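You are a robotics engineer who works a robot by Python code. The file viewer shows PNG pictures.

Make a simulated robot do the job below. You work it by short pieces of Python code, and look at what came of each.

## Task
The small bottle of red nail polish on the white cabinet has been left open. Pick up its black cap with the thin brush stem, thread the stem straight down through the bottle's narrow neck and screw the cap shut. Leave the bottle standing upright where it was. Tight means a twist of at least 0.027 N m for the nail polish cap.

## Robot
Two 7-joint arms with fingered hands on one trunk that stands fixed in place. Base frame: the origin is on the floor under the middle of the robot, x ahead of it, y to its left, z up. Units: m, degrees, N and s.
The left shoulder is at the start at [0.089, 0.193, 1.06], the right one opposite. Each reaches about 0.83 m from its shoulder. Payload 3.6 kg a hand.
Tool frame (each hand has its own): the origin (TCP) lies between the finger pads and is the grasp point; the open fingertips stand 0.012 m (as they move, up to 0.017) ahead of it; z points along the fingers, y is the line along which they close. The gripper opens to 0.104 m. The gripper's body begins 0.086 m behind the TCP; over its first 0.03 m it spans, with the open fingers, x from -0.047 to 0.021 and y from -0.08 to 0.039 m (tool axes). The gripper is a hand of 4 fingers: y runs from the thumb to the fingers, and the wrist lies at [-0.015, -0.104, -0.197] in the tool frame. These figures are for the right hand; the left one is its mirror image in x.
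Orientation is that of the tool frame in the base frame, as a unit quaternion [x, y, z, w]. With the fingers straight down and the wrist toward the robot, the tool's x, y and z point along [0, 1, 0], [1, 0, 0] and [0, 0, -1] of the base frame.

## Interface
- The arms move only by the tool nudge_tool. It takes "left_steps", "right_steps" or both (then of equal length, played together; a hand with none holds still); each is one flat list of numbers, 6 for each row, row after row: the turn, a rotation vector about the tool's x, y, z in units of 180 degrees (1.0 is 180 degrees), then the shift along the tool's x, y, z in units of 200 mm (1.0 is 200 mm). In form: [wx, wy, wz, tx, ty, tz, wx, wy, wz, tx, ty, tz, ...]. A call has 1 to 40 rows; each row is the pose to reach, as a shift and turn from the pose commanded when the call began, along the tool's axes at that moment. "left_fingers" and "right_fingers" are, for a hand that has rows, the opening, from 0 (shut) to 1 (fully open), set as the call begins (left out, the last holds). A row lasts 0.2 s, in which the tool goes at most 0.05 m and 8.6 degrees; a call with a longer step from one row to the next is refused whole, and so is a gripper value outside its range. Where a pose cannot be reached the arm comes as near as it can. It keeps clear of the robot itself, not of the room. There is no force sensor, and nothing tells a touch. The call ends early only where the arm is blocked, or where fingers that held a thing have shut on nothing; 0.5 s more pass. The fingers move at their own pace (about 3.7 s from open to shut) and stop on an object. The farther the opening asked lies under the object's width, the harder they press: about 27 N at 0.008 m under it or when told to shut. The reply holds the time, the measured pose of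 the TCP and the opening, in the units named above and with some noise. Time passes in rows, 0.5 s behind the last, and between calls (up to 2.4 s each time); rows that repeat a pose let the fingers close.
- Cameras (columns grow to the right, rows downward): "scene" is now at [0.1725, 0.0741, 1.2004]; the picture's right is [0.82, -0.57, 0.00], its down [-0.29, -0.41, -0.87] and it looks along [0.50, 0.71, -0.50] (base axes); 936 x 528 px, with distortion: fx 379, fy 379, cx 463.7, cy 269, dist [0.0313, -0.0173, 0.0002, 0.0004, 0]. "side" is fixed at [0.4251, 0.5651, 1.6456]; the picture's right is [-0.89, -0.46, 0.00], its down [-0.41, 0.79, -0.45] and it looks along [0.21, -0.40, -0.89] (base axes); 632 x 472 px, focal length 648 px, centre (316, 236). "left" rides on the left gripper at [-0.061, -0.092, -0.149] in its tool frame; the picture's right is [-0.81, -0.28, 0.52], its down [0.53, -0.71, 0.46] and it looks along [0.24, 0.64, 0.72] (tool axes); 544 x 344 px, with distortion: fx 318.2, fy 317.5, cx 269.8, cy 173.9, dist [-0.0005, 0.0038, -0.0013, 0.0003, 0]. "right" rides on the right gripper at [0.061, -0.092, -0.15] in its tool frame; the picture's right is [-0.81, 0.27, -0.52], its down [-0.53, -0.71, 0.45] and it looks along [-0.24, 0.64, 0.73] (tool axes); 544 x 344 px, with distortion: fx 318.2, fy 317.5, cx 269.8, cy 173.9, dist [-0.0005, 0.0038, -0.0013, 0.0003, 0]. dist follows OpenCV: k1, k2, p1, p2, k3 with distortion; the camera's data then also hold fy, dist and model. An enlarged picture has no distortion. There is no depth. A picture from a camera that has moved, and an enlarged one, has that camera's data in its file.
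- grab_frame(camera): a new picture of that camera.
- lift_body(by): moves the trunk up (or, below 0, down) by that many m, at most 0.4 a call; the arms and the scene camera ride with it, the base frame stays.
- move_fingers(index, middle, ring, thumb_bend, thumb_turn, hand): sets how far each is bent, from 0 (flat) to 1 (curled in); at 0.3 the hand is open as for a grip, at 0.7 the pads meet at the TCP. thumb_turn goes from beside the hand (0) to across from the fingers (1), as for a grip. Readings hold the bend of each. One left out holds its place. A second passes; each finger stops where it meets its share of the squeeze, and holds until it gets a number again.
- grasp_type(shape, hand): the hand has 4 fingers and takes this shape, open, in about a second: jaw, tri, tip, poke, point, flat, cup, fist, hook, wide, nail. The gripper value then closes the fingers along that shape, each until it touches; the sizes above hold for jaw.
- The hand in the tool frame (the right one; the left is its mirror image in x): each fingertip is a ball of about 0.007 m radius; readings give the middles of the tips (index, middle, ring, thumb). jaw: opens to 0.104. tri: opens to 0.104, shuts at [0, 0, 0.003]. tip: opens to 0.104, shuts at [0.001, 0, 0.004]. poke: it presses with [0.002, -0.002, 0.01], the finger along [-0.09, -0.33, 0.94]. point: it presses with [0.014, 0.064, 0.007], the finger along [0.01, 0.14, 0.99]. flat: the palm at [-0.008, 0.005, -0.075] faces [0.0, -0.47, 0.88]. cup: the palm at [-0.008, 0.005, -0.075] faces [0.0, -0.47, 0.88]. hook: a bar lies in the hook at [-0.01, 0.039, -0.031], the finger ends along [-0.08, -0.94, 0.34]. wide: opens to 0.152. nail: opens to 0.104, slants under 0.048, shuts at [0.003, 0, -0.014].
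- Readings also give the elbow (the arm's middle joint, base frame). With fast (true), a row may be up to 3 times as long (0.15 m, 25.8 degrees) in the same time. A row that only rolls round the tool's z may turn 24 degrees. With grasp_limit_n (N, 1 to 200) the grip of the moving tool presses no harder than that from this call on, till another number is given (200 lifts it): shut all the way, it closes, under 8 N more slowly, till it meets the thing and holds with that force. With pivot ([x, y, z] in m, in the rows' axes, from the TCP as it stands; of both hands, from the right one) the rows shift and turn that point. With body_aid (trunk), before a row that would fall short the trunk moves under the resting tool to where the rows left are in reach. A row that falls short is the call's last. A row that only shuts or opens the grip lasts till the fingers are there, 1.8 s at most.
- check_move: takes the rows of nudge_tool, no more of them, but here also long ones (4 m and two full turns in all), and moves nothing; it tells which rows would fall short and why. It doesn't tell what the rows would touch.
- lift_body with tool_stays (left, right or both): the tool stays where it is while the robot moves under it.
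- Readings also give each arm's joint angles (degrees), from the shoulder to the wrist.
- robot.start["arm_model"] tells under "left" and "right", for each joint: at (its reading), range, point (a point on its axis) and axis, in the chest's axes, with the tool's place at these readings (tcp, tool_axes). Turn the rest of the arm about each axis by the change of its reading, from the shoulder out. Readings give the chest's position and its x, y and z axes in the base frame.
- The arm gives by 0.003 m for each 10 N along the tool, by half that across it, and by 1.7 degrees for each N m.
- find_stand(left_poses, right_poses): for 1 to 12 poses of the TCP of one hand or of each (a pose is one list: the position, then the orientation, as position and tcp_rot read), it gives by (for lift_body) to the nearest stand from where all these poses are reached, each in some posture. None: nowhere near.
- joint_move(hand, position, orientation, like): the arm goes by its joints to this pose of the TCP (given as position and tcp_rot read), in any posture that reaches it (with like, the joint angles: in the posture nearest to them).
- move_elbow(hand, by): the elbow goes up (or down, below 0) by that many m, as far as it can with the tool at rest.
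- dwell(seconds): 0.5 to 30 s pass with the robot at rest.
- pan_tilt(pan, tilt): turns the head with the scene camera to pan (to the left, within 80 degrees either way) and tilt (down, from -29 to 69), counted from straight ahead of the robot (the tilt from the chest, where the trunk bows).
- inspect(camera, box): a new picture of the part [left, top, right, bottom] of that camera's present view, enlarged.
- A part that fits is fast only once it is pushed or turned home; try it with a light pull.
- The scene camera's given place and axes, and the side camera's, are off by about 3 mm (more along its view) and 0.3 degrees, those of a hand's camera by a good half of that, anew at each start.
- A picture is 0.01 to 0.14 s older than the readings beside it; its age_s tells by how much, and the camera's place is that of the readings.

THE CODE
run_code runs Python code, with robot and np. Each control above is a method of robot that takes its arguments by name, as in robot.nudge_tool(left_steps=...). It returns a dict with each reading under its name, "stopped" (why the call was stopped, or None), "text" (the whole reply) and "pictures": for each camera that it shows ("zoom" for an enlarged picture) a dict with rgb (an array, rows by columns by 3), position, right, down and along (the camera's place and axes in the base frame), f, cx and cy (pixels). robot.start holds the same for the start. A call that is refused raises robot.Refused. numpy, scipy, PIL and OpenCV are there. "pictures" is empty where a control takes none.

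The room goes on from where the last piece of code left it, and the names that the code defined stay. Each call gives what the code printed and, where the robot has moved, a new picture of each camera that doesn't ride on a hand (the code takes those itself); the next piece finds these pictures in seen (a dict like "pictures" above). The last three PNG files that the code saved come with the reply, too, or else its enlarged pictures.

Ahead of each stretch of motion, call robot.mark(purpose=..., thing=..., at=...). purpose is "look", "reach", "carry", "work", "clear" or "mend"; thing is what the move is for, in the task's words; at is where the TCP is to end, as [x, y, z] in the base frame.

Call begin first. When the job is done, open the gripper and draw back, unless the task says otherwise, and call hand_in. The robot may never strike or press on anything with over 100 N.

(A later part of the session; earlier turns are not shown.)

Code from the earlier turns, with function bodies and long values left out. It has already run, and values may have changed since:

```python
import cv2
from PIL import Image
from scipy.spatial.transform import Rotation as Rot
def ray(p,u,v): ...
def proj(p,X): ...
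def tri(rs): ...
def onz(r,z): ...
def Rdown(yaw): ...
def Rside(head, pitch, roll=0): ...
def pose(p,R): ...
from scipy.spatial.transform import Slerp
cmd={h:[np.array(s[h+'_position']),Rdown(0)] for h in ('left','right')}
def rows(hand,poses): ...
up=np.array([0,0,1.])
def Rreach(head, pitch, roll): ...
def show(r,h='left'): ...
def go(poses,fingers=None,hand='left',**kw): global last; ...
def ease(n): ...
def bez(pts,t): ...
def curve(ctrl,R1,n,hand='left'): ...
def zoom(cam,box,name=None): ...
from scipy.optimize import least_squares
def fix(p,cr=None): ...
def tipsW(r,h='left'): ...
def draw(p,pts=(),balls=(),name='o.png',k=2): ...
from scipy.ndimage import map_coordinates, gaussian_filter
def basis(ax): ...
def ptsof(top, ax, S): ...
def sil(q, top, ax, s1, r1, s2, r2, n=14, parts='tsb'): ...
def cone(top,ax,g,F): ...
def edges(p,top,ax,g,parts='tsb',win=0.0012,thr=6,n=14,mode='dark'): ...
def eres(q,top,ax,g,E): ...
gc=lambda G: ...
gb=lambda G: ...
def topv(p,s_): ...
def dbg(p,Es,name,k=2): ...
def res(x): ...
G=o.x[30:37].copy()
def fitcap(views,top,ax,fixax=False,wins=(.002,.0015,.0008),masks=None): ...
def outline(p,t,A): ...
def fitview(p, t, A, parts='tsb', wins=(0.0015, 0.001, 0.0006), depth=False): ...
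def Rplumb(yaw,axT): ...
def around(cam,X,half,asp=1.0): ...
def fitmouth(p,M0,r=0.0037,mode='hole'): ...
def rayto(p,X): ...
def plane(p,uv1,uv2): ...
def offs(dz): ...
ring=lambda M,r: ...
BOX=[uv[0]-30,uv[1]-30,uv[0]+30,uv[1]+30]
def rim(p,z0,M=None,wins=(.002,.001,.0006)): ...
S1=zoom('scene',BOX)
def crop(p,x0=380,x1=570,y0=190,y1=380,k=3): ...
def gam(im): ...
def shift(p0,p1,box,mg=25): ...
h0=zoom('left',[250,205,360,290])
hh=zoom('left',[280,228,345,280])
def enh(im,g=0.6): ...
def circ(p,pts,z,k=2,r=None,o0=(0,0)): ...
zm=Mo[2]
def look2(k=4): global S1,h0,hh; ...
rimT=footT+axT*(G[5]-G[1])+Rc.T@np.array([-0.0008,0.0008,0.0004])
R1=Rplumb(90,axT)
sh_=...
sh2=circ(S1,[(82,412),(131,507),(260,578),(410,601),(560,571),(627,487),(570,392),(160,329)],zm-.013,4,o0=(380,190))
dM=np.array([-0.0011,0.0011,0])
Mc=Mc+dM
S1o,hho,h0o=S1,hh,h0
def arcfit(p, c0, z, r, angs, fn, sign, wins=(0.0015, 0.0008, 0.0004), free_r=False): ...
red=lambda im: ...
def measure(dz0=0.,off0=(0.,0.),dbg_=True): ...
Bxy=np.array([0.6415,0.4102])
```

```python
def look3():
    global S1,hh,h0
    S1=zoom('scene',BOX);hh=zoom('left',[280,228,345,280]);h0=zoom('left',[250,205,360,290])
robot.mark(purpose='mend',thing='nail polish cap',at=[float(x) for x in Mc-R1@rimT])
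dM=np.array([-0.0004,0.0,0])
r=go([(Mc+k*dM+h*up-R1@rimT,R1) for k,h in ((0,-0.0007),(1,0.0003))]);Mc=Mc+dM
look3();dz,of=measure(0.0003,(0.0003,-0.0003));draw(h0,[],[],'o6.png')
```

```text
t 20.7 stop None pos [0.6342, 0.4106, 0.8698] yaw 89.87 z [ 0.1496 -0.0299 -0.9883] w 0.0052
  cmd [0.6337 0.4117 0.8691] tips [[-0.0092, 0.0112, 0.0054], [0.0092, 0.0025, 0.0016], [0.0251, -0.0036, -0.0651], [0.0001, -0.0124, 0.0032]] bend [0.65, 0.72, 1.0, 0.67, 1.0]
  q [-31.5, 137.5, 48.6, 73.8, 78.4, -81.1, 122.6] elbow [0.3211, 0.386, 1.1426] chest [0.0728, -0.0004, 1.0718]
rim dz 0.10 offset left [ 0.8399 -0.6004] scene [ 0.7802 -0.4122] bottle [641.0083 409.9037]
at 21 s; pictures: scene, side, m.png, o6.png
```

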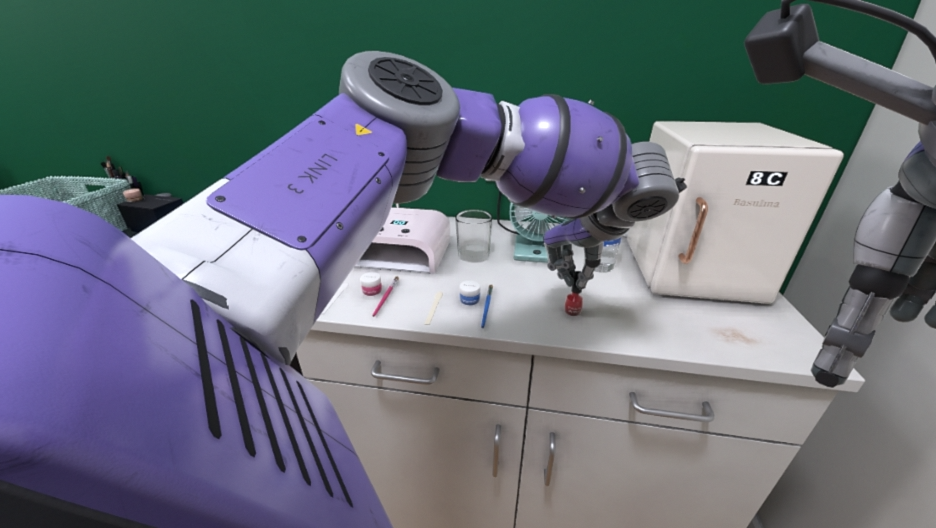

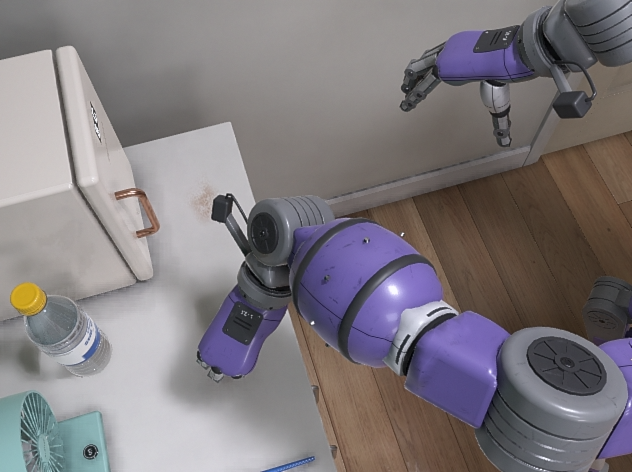

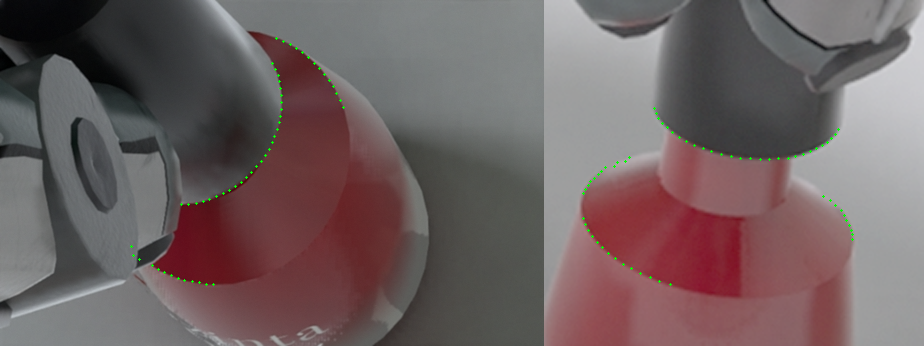

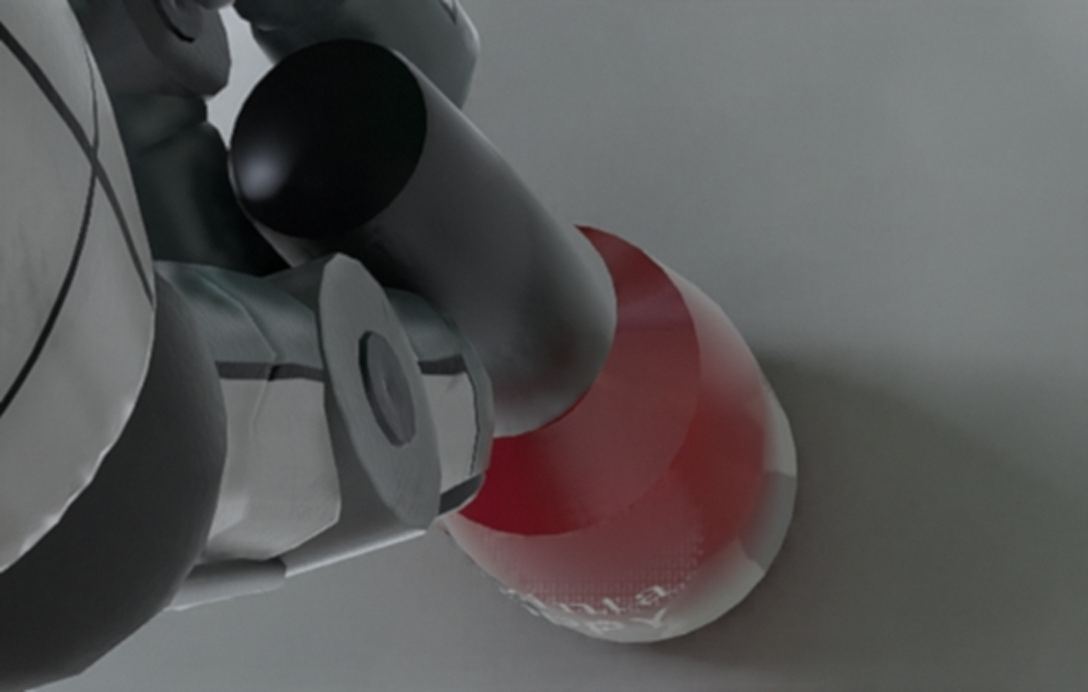

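```python
def tilt(dz,of,guess):
    c0=onz(ray(fix(h0),*guess),zm+dz+G[1])
    ct,uv=arcfit(h0,c0,zm+dz+G[1],0.00702,np.linspace(-70,200,40),lambda im:np.log(im.mean(2)+5),1,wins=(.001,.0005))
    cs,_=arcfit(hh,Bxy,zm-0.013,0.01287,np.r_[np.linspace(-88,-45,14),np.linspace(65,112,14)],red,-1,wins=(.002,.001,.0005))
    A=np.r_[ct-cs-of,G[1]];print('top offset',(ct-cs)*1e3,'tilt deg',np.degrees(A[:2]/A[2]));return A/np.linalg.norm(A)
A=tilt(dz,of,(164,69.5))
Rc=cmd['left'][1]
rimC=cmd['left'][0]+Rc@rimT
axT=Rc.T@A;print(axT)
Mc=rimC-np.r_[of,dz]
R1=Rplumb(90,axT)
sl=Slerp([0,1],Rot.from_matrix([Rc,R1]))
path=[]
for k in (0.3,0.7,1):
    R=sl(k).as_matrix();path.append((rimC*(1-k)+k*(Mc+dz*up)+0.0004*up-R@rimT,R))
r=go(path)
look3();dz,of=measure(0.0004,(0,0));A=tilt(dz,of,(164,69.5))
```

```text
top offset [ 0.0294 -0.035 ] tilt deg [-1.2584  0.7598]
[-0.1255 -0.0172 -0.9919]
t 21.4 stop None pos [0.634, 0.4116, 0.8705] yaw 89.82 z [ 0.1336 -0.0161 -0.9909] w 0.0052
  cmd [0.6334 0.4119 0.8696] tips [[-0.0092, 0.0112, 0.0054], [0.0092, 0.0025, 0.0016], [0.0251, -0.0036, -0.0651], [0.0001, -0.0124, 0.0032]] bend [0.65, 0.72, 1.0, 0.67, 1.0]
  q [-31.7, 138.3, 48.4, 72.8, 78.8, -81.9, 121.7] elbow [0.3204, 0.3855, 1.141] chest [0.0729, -0.0004, 1.0718]
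rim dz 0.88 offset left [-0.1039 -0.1064] scene [-0.1719  0.1154] bottle [641.1236 409.9504]
top offset [ 0.0996 -0.0093] tilt deg [ 0.3828 -0.0223]
at 21 s; pictures: scene, side, m.png
```

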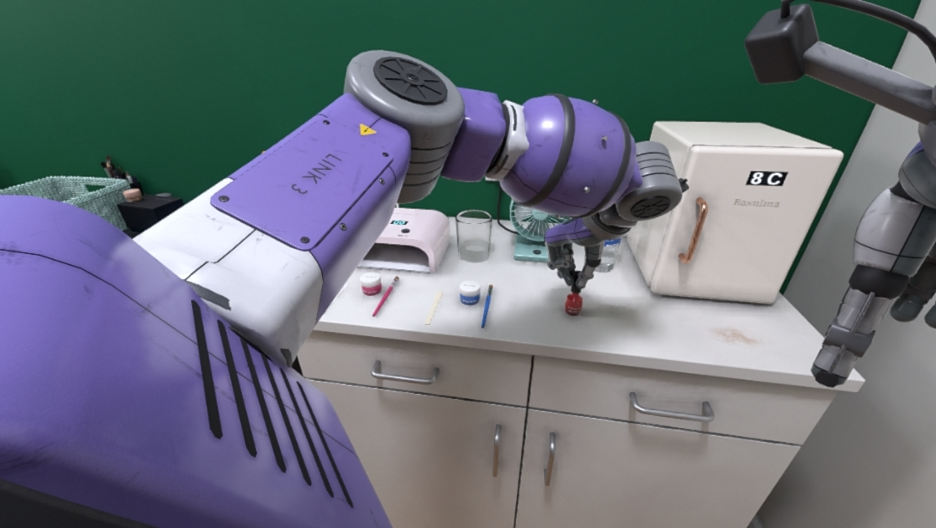

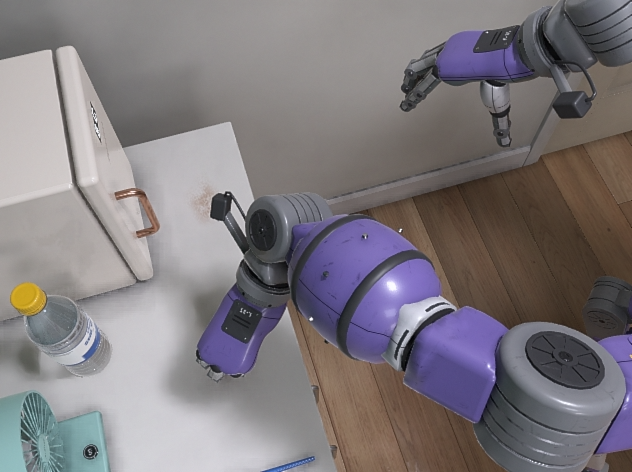

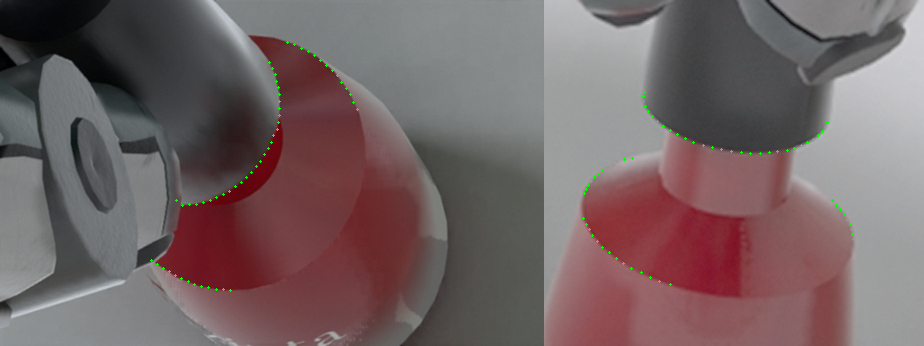

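```python
rimC=cmd['left'][0]+R1@rimT;Mc=rimC-np.r_[0,0,dz]
robot.mark(purpose='carry',thing='nail polish cap',at=[float(x) for x in Mc-0.001*up-R1@rimT])
r=go([(Mc+h*up-R1@rimT,R1) for h in (0.0003,-0.0003,-0.0008)])
look3();dz,of=measure(-0.0003,(0,0));A=tilt(dz,of,(164,69.5))
```

```text
t 22.3 stop None pos [0.6334, 0.4113, 0.8686] yaw 89.93 z [ 0.1317 -0.018  -0.9911] w 0.0052
  cmd [0.6334 0.4119 0.8679] tips [[-0.0092, 0.0112, 0.0054], [0.0092, 0.0025, 0.0016], [0.0251, -0.0036, -0.0651], [0.0001, -0.0124, 0.0032]] bend [0.65, 0.72, 1.0, 0.67, 1.0]
  q [-31.9, 138.3, 48.4, 72.8, 78.7, -81.8, 121.8] elbow [0.3232, 0.3836, 1.1402] chest [0.0728, -0.0004, 1.0718]
rim dz -1.23 offset left [-0.382   0.1947] scene [-0.4231  0.3298] bottle [641.1619 409.956 ]
top offset [-0.082   0.2369] tilt deg [ 0.5167 -0.0408]
at 22 s; pictures: scene, side, m.png
```

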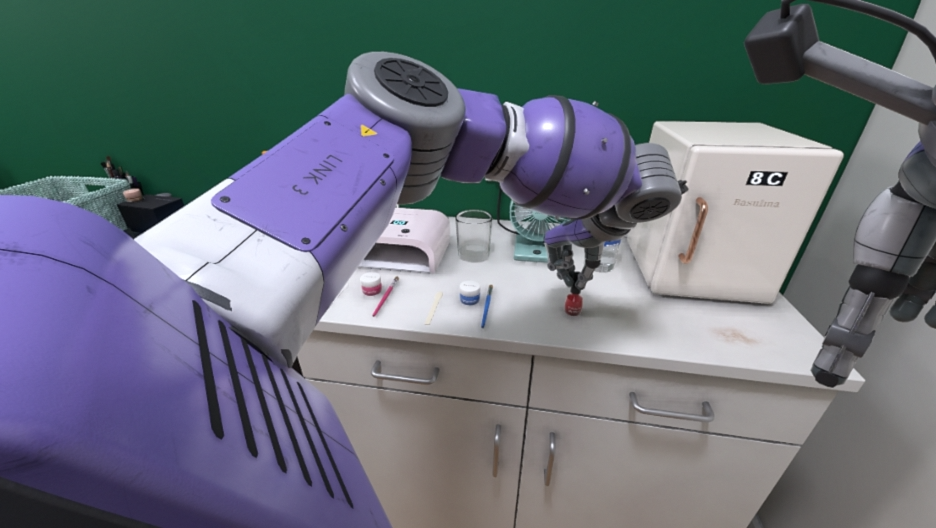

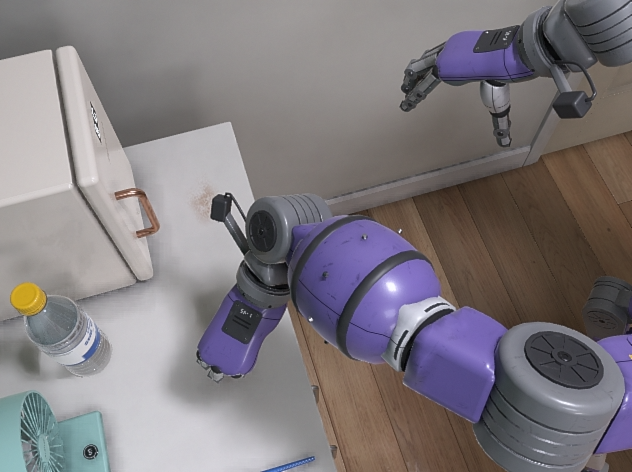

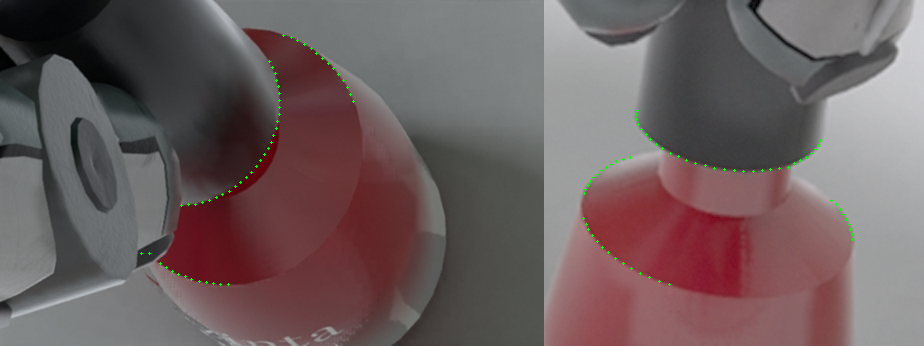

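```python
rimC=cmd['left'][0]+R1@rimT;Mc=rimC-np.r_[of*0.7,dz]
robot.mark(purpose='carry',thing='nail polish cap',at=[float(x) for x in Mc-0.0065*up-R1@rimT])
r=go([(Mc+h*up-R1@rimT,R1) for h in (-0.002,-0.0032,-0.0044,-0.0055,-0.0063)])
look3()
print(rim(S1,-0.0045)[0])
dz,of=measure(rim(S1,-0.0045)[0][1],(0,0));A=tilt(dz,of,(164,69.5));draw(S1,[],[],'o7.png',1)
```

```text
t 23.5 stop None pos [0.6349, 0.4121, 0.8643] yaw 89.93 z [ 0.1317 -0.018  -0.9911] w 0.0052
  cmd [0.6336 0.4117 0.8629] tips [[-0.0092, 0.0112, 0.0054], [0.0092, 0.0025, 0.0016], [0.0251, -0.0036, -0.0651], [0.0001, -0.0124, 0.0032]] bend [0.65, 0.72, 1.0, 0.67, 1.0]
  q [-32.3, 138.3, 48.3, 72.9, 78.6, -81.4, 122.1] elbow [0.3258, 0.3853, 1.1387] chest [0.0728, -0.0005, 1.0718]
[-0.0008 -0.0051]
rim dz -4.81 offset left [ 0.262  -0.1178] scene [0.1635 0.2084] bottle [640.6711 409.9715]
top offset [0.4943 0.2276] tilt deg [0.4539 0.2938]
at 24 s; pictures: scene, side, m.png, o7.png
```

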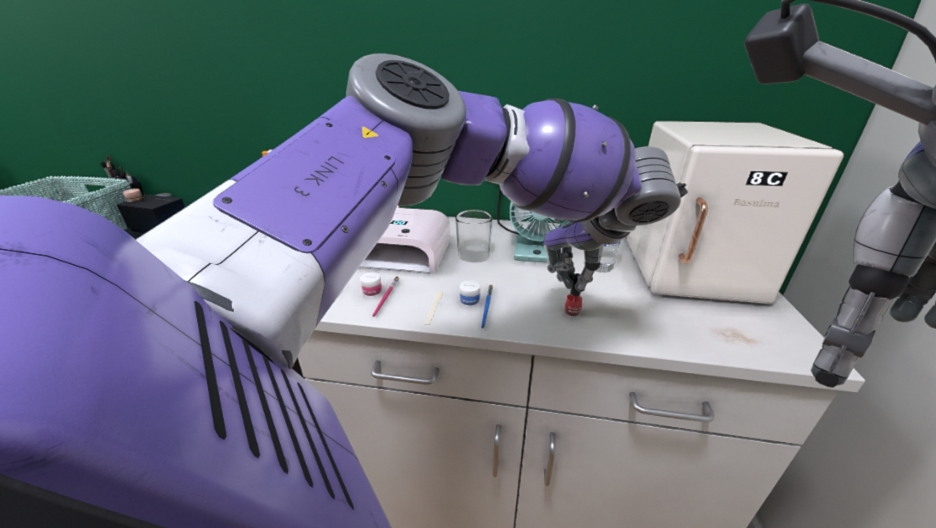

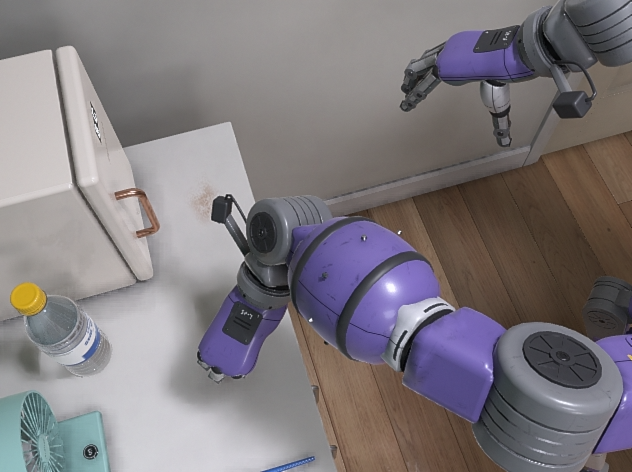

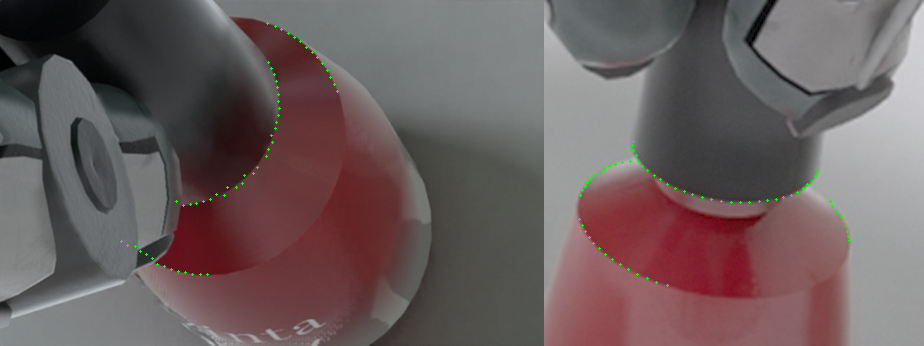

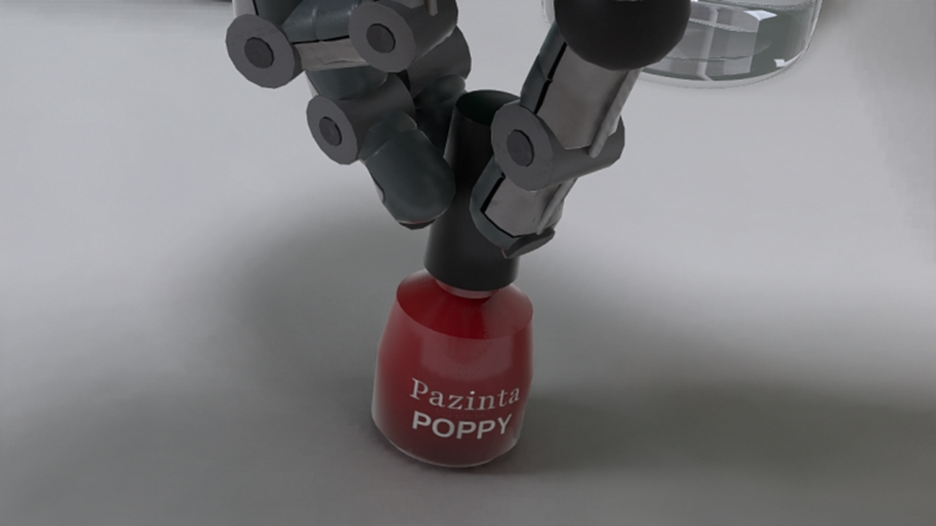

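```python
rimT=np.array([-0.0049,0.0002,0.0238])
piv=cmd['left'][0]+R1@rimT
def Rz(a): return Rot.from_euler('z',a,degrees=True).as_matrix()
def scr(a,press): R=Rz(-a)@R1; return (piv-up*(press+0.0025*a/360)-R@rimT,R)
print(robot.check_move(left_steps=rows('left',[scr(a,0.002) for a in (0,30,60,90,110,120,130,135,140)]))['text'])
Sref=S1
robot.mark(purpose='work',thing='nail polish cap',at=[float(x) for x in scr(60,0.002)[0]])
r=go([scr(0,0.001),scr(1,0.002)]+[scr(a,0.002) for a in (4,9,15,21,27,33,39,45,50,54,56)])
look3();print('label',shift(Sref,S1,(408,375,522,442),40),'water',shift(Sref,S1,(680,30,810,95)));print(rim(S1,-0.0052)[0]);draw(S1,[],[],'o7.png',1);draw(h0,[],[],'o6.png')
```

```text
left hand would fall short: row 9 (row 9: joint 2 at its end (1 is at the shoulder); short by 0.002 m and 7.0 degrees; no clear posture reaches the last pose from here; it does with the tool turned by [19.0, -23.0, -1.0] degrees about the base axes; with body_aid the robot looks for a place from which the rows are in reach)
left fingertips at the last pose, as now bent (base frame): [[0.648, 0.4, 0.857], [0.657, 0.419, 0.858], [0.671, 0.439, 0.922], [0.639, 0.425, 0.858]]
t 26.4 stop None pos [0.638, 0.4172, 0.8631] yaw 34.01 z [ 0.0642 -0.1132 -0.9915] w 0.0054
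  cmd [0.6373 0.4181 0.8605] tips [[-0.0086, 0.0114, 0.0037], [0.0092, 0.0025, 0.0016], [0.0251, -0.0036, -0.0651], [-0.0001, -0.0127, 0.0037]] bend [0.66, 0.72, 1.0, 0.66, 1.0]
  q [-27.7, 120.6, 48.7, 83.7, 74.6, -49.9, 68.9] elbow [0.2533, 0.4486, 1.1251] chest [0.0724, -0.0007, 1.0715]
label [ 0.1398 -1.6113  0.9633] water [ 0.002  -0.2251  0.9709]
[-0.0006 -0.0053]
at 26 s; pictures: scene, side, o7.png, o6.png
```

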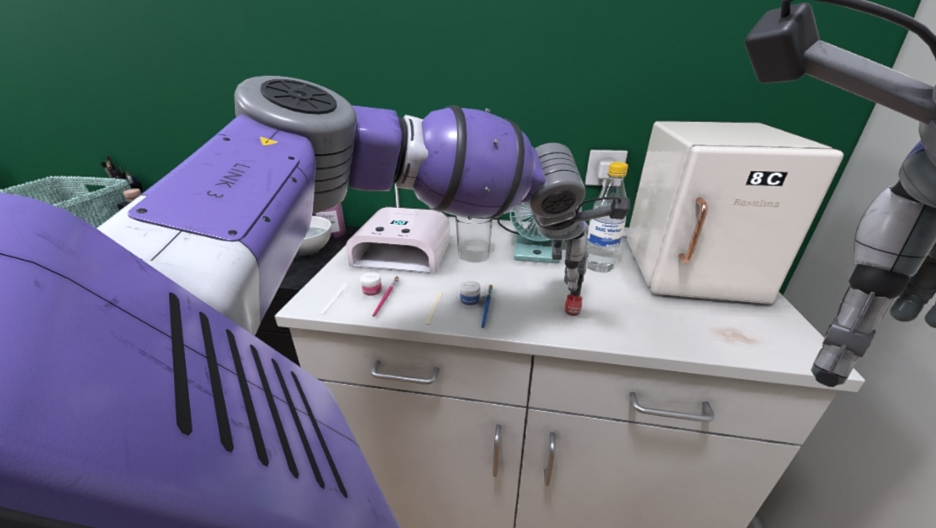

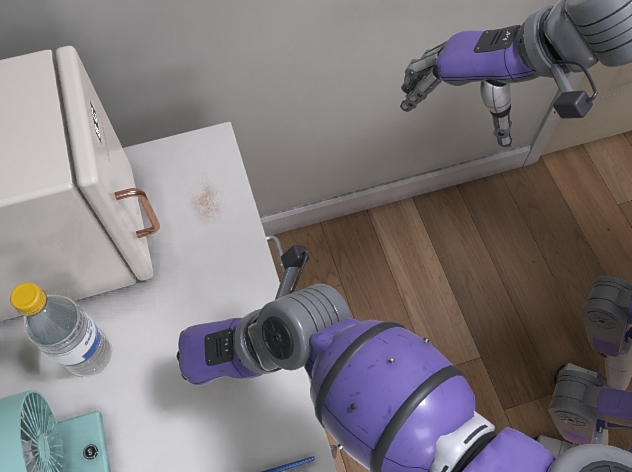

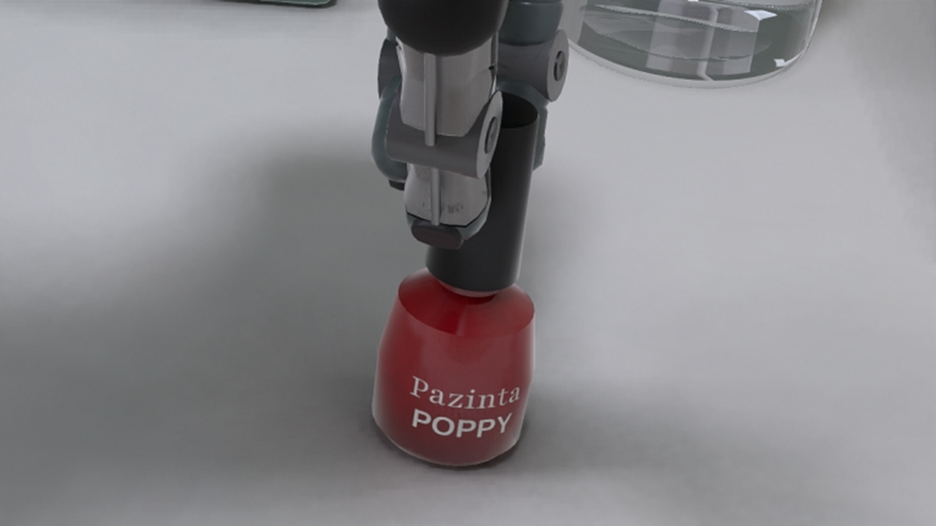

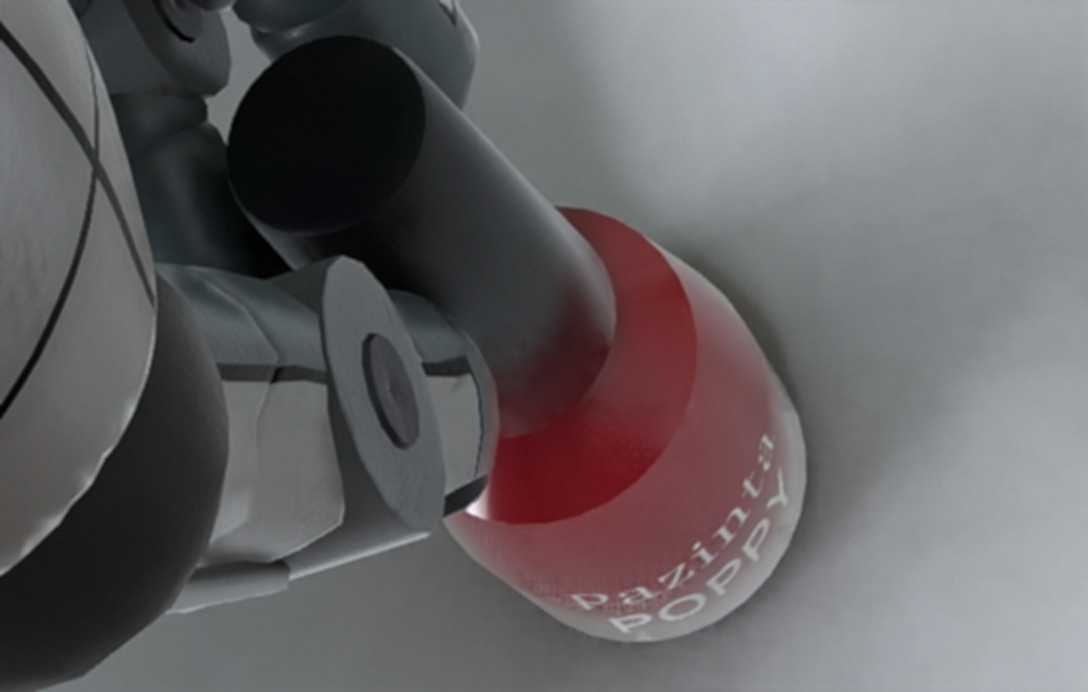

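```python
robot.mark(purpose='work',thing='nail polish cap',at=[float(x) for x in scr(128,0.002)[0]])
r=go([scr(a,0.002) for a in (59,64,70,76,82,88,94,100,106,112,118,123,126,128)])
look3();print('label',shift(Sref,S1,(408,375,522,442),40),'water',shift(Sref,S1,(680,30,810,95)));print(rim(S1,-0.0056)[0]);draw(S1,[],[],'o7.png',1);draw(h0,[],[],'o6.png')
```

```text
t 29.5 stop None pos [0.6466, 0.417, 0.8634] yaw -38.00 z [-0.0901 -0.0928 -0.9916] w 0.0055
  cmd [0.6465 0.4176 0.86  ] tips [[-0.0084, 0.0121, 0.0033], [0.0092, 0.0025, 0.0016], [0.0251, -0.0036, -0.0651], [-0.0001, -0.0127, 0.0037]] bend [0.66, 0.72, 1.0, 0.66, 1.0]
  q [-51.5, 134.0, 76.1, 29.2, 135.8, -72.9, -59.2] elbow [0.3301, 0.396, 1.0676] chest [0.0726, -0.0008, 1.0715]
label [-3.2829 -1.9603  0.9536] water [-0.4976 -0.7012  0.8682]
[-0.0006 -0.006 ]
at 30 s; pictures: scene, side, o7.png, o6.png
```

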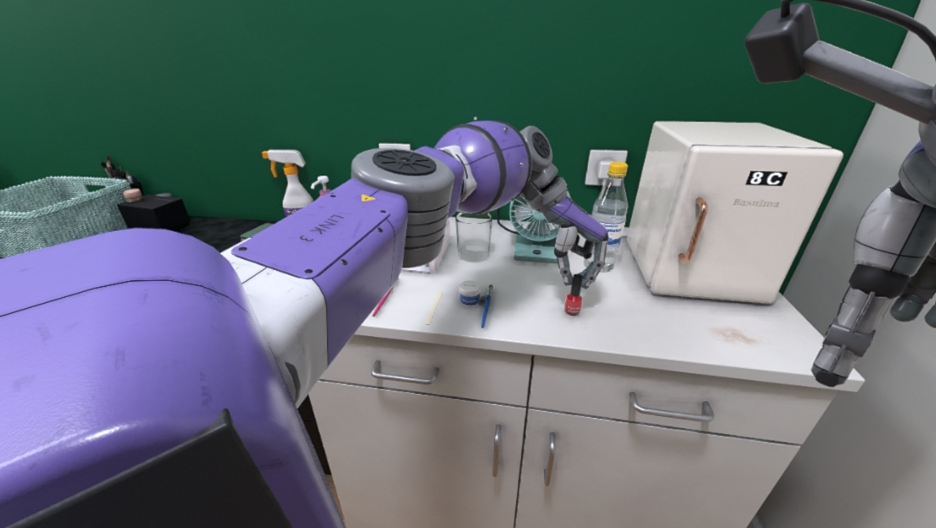

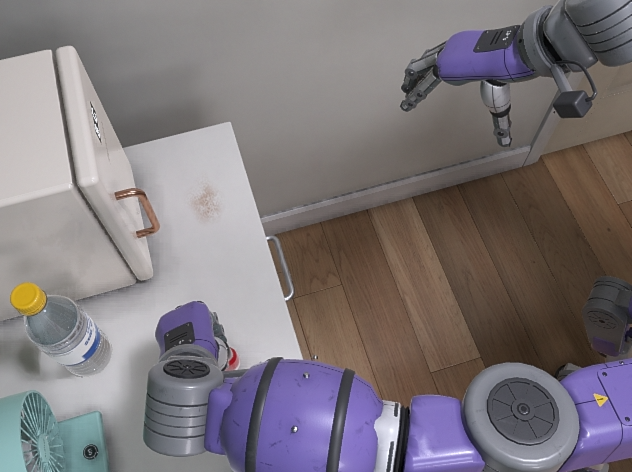

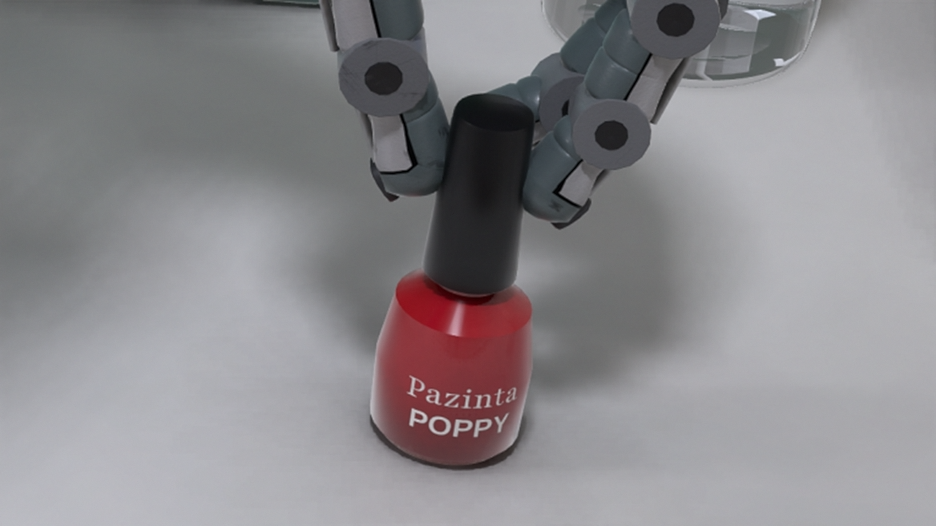

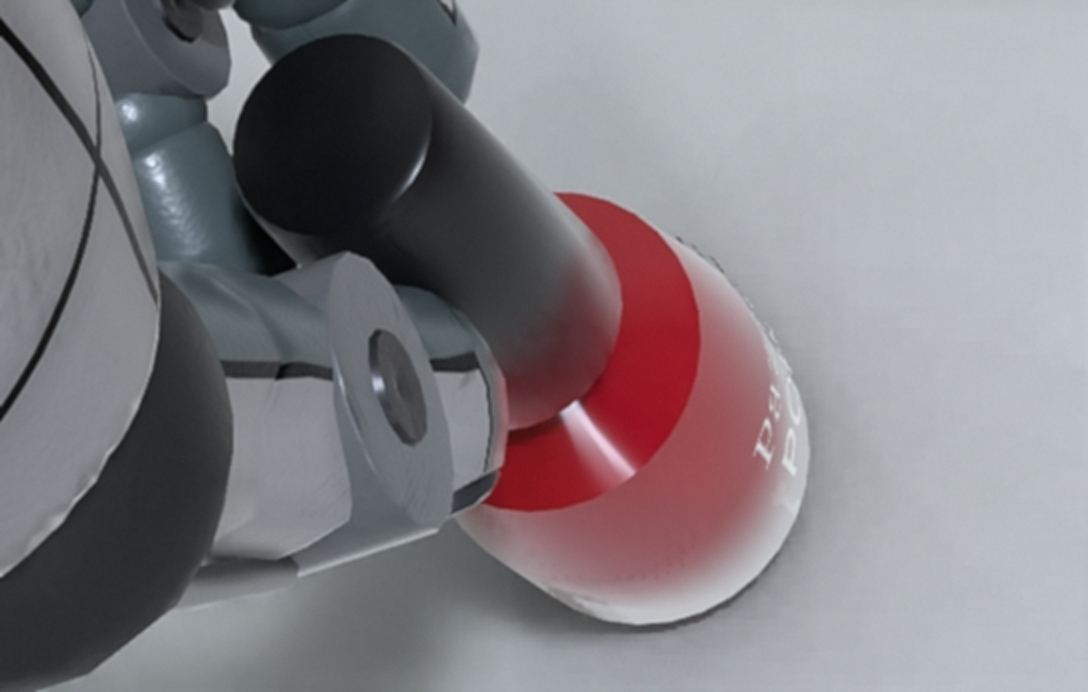

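```python
p,R=scr(128,-0.0008)
robot.mark(purpose='clear',thing='nail polish cap',at=[float(x) for x in p])
r=go([(p,R)])
last=robot.grasp_type(shape='tip',hand='left');show(last)
look3();print('label',shift(Sref,S1,(408,375,522,442),40));print(rim(S1,-0.0058)[0]);draw(S1,[],[],'o7.png',1);draw(h0,[],[],'o6.png')
```

```text
t 30.3 stop None pos [0.6471, 0.4173, 0.8645] yaw -38.13 z [-0.0946 -0.0883 -0.9916] w 0.0054
  cmd [0.6465 0.4176 0.8628] tips [[-0.0095, 0.0119, 0.0044], [0.0092, 0.0025, 0.0016], [0.0251, -0.0036, -0.0651], [-0.0001, -0.0127, 0.0037]] bend [0.66, 0.72, 1.0, 0.66, 1.0]
  q [-51.4, 134.4, 76.1, 28.5, 135.7, -73.4, -59.4] elbow [0.33, 0.3954, 1.0663] chest [0.0729, -0.0005, 1.0715]
t 31.2 stop None pos [0.6471, 0.4177, 0.8644] yaw -38.02 z [-0.0936 -0.0901 -0.9915] w 0.0971
  cmd [0.6465 0.4176 0.8628] tips [[-0.0011, 0.0569, 0.0034], [0.0089, -0.0037, -0.0454], [0.0249, -0.0063, -0.0564], [-0.0004, -0.057, 0.0024]] bend [0.31, 0.92, 0.96, 0.33, 0.97]
  q [-51.4, 134.4, 76.1, 28.5, 135.6, -73.3, -59.4] elbow [0.3282, 0.3957, 1.067] chest [0.0729, -0.0004, 1.0715]
label [-6.3519 -2.5999  0.8921]
[-0.0013 -0.0062]
at 31 s; pictures: scene, side, o7.png, o6.png
```

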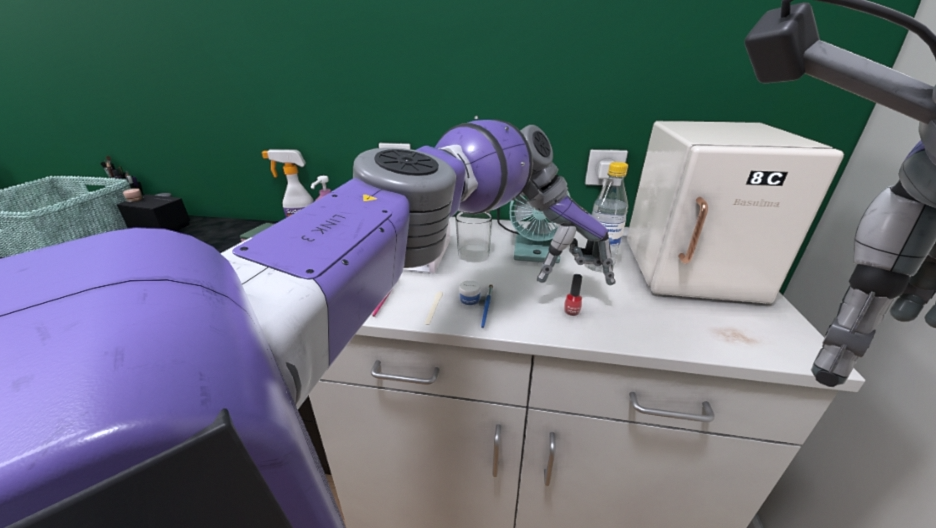

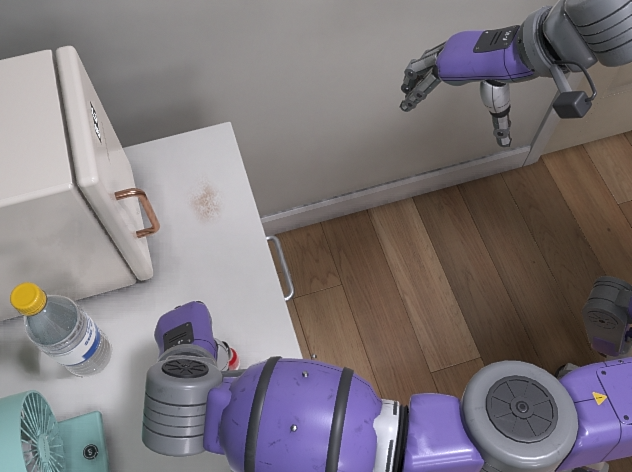

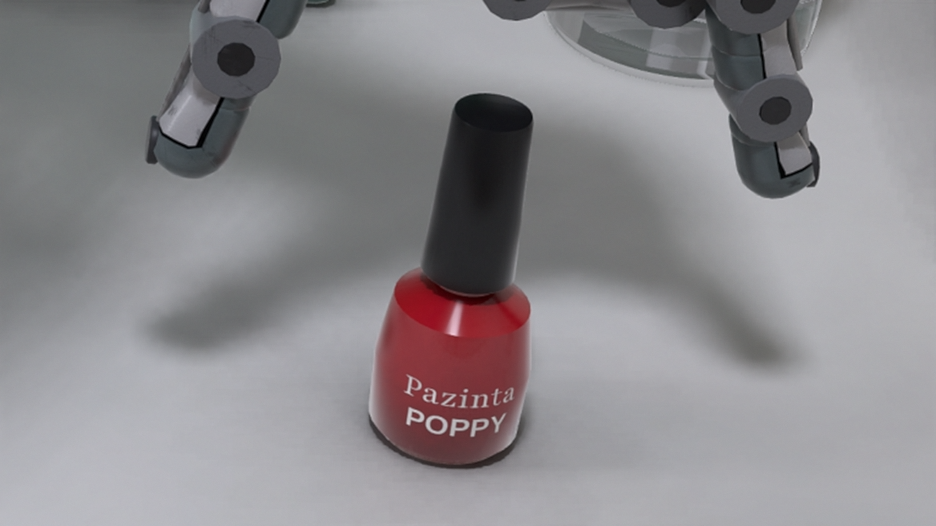

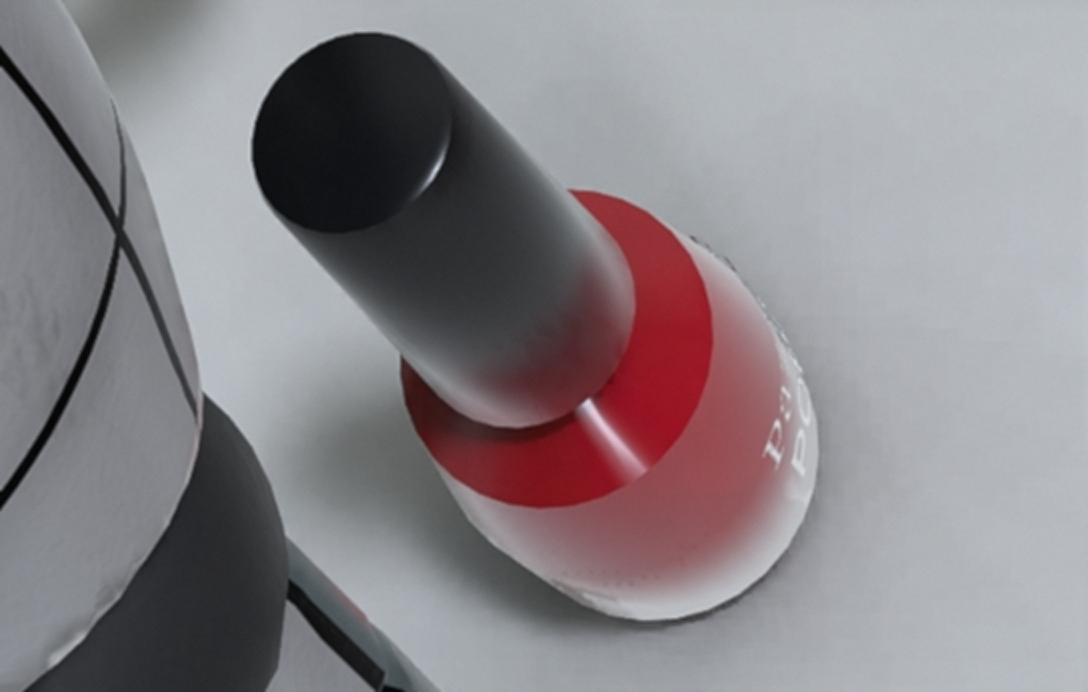

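```python
ztop=zm-0.0062+G[1]
def topxy(p,guess,z,angs=np.linspace(80,280,30)):
    return arcfit(p,onz(ray(fix(p),*guess),z),z,0.0071,angs,lambda im:np.log(im.mean(2)+5),1,wins=(.0015,.0005))[0]
print('left',topxy(h0,(176,66),ztop),'scene',topxy(S1,(494,112),ztop),'piv',piv)
ax0=np.array([0.6410,0.4110,0.8600]);cT=np.array([-0.0006,0.0,0])
def tp(y,dz=0,ax=None): 
    R=Rdown(y);return ((ax0 if ax is None else ax)+dz*up-R@cT,R)
print(robot.check_move(left_steps=rows('left',[tp(y) for y in (0,50,95,100,105,60,0,-40,-48,-52,-56,-60)]))['text'])
```

```text
left [0.6398 0.4094] scene [0.6408 0.4105] piv [0.6415 0.4115 0.8399]
every row is in reach
left fingertips at the last pose, as now bent (base frame): [[0.67, 0.362, 0.858], [0.648, 0.418, 0.908], [0.66, 0.429, 0.917], [0.612, 0.463, 0.859]]
at 33 s; pictures: scene, side
```

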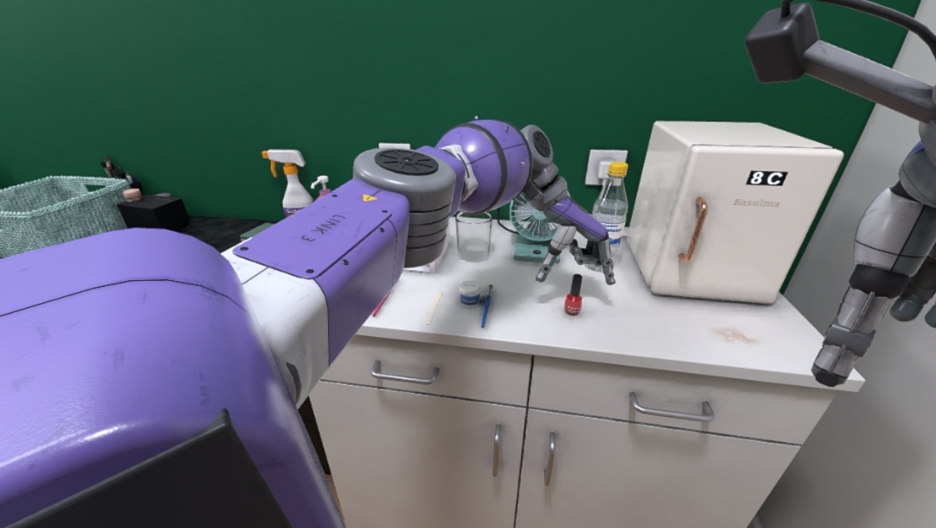

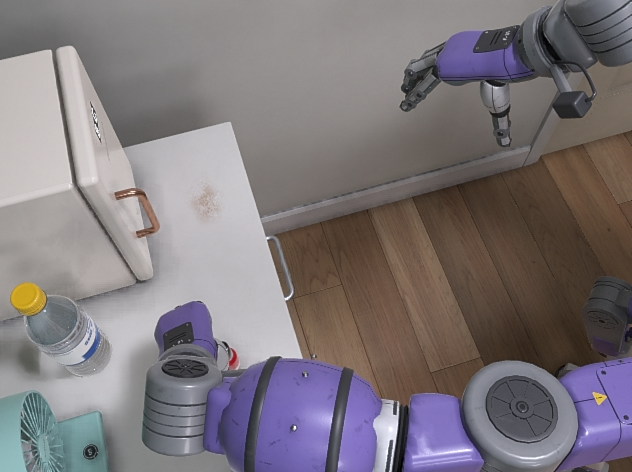

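```python
ax0=np.array([0.6406,0.4110,0.8600])
def ramp(total,step):
    n=int(np.ceil(abs(total)/step))+2;w_=np.ones(n);w_[[0,-1]]=0.35;w_[[1,-2]]=0.7
    return np.cumsum(w_)/w_.sum()*total
p0,R0=cmd['left'];Rt=Rot.from_matrix(Rdown(-38).T@R0).as_rotvec()
path=[]
for a_ in ramp(140,8):
    k=min(1,a_/70);p,R=tp(-38+a_);path.append((p*k+p0*(1-k),R@Rot.from_rotvec(Rt*(1-k)).as_matrix()))
robot.mark(purpose='reach',thing='nail polish cap',at=[float(x) for x in path[-1][0]])
r=go(path,fingers=0.33,grasp_limit_n=20)
T=tipsW(last);S1=zoom('scene',BOX);h0=zoom('left',[215,185,355,290])
draw(S1,[],T,'o7.png',1);draw(h0,[],T,'o6.png')
```

```text
t 37.7 stop None pos [0.6405, 0.4096, 0.8598] yaw 102.06 z [-0.0016 -0.0042 -1.    ] w 0.0336
  cmd [0.64   0.4109 0.86  ] tips [[-0.0008, 0.0245, 0.0038], [0.0084, -0.0047, -0.0467], [0.0254, -0.0073, -0.0546], [0.0, -0.0251, 0.0037]] bend [0.57, 0.93, 0.95, 0.57, 1.0]
  q [-45.8, 147.0, 65.3, 48.9, 75.8, -96.9, 115.2] elbow [0.3631, 0.3379, 1.0936] chest [0.0723, 0.0003, 1.0722]
at 38 s; pictures: scene, side, o7.png, o6.png
```

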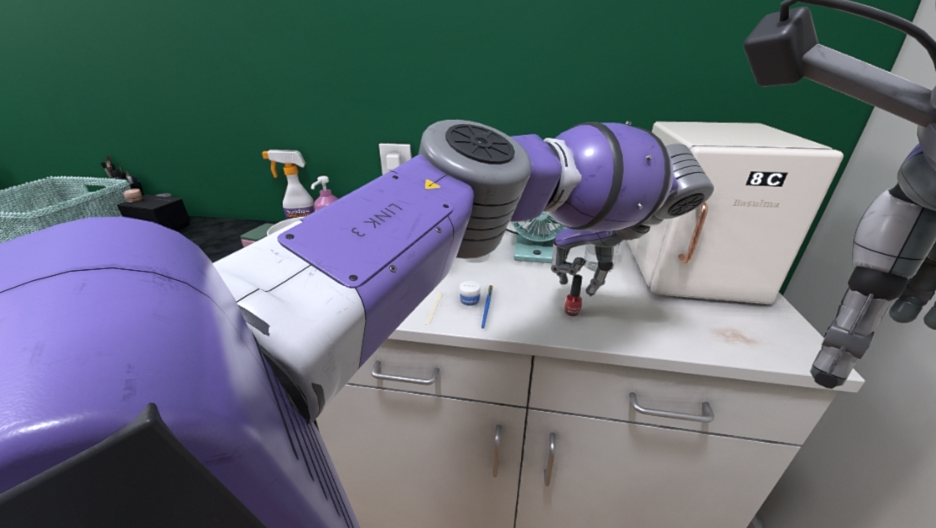

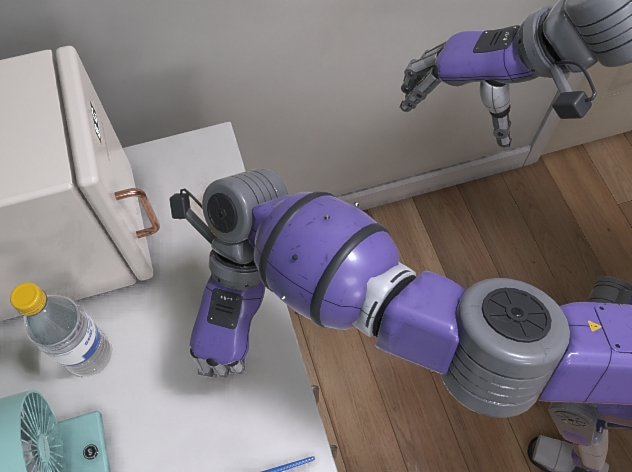

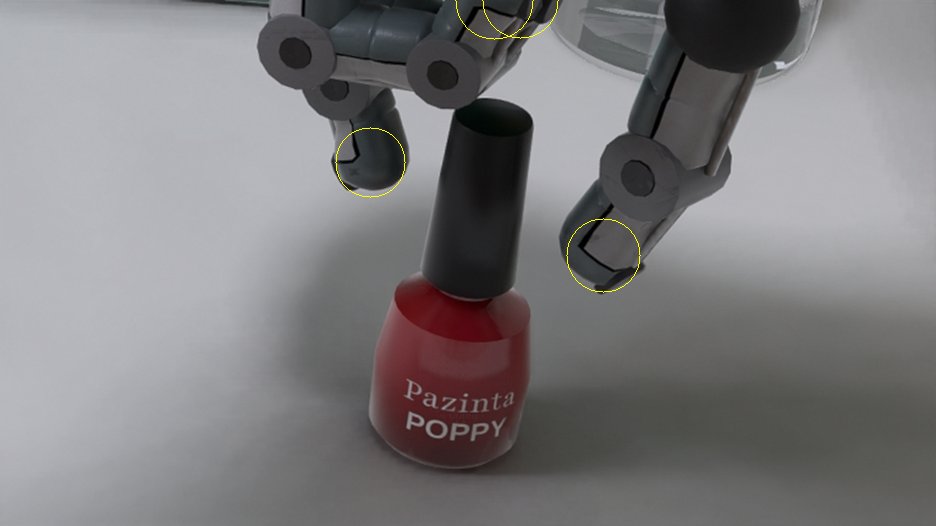

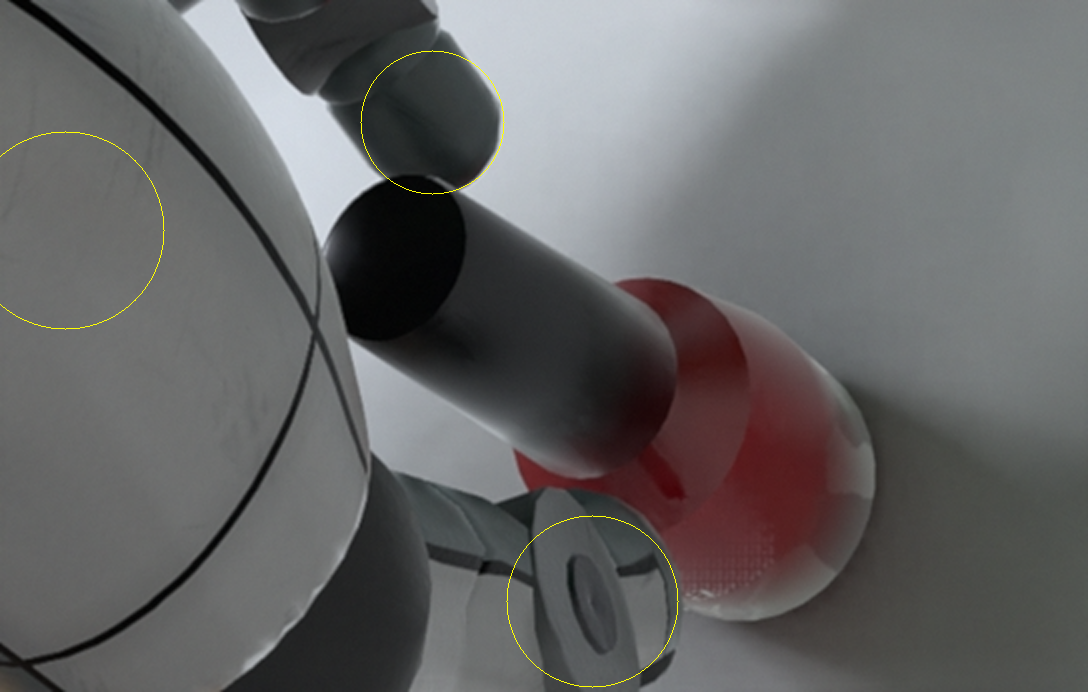

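```python
Rm=Rot.from_quat(last['left_tcp_rot']).as_matrix()
camT=np.array([-0.0613,-0.0917,-0.1494])
def intool(p,X): 
    Rm=Rot.from_quat(last['left_tcp_rot']).as_matrix();return Rm.T@(X-p['position'])+camT
ct=topxy(h0,(197.5,129),ztop,np.linspace(-100,150,30));print(ct,intool(h0,np.r_[ct,ztop]),Rm.T@(h0['position']-last['left_position']))
print('index',intool(h0,onz(ray(fix(h0),215,61),last['left_position'][2]-0.0038)))
# scene: cap axis against the midpoint of the inner pad faces
q=fix(S1);print(proj(q,np.r_[topxy(S1,(494,117),ztop),0.8565]),(409+559)/2,proj(q,T[[0,3]]).mean(0))
```

```text
[0.6415 0.4101] [-0.002   0.0013 -0.0161] [-0.0603 -0.0928 -0.1491]
index [-0.0016  0.0256  0.0034]
[[479.1257 202.2423]] 484.0 [486.4207 208.2324]
at 38 s; pictures: none, as the robot has not moved
```

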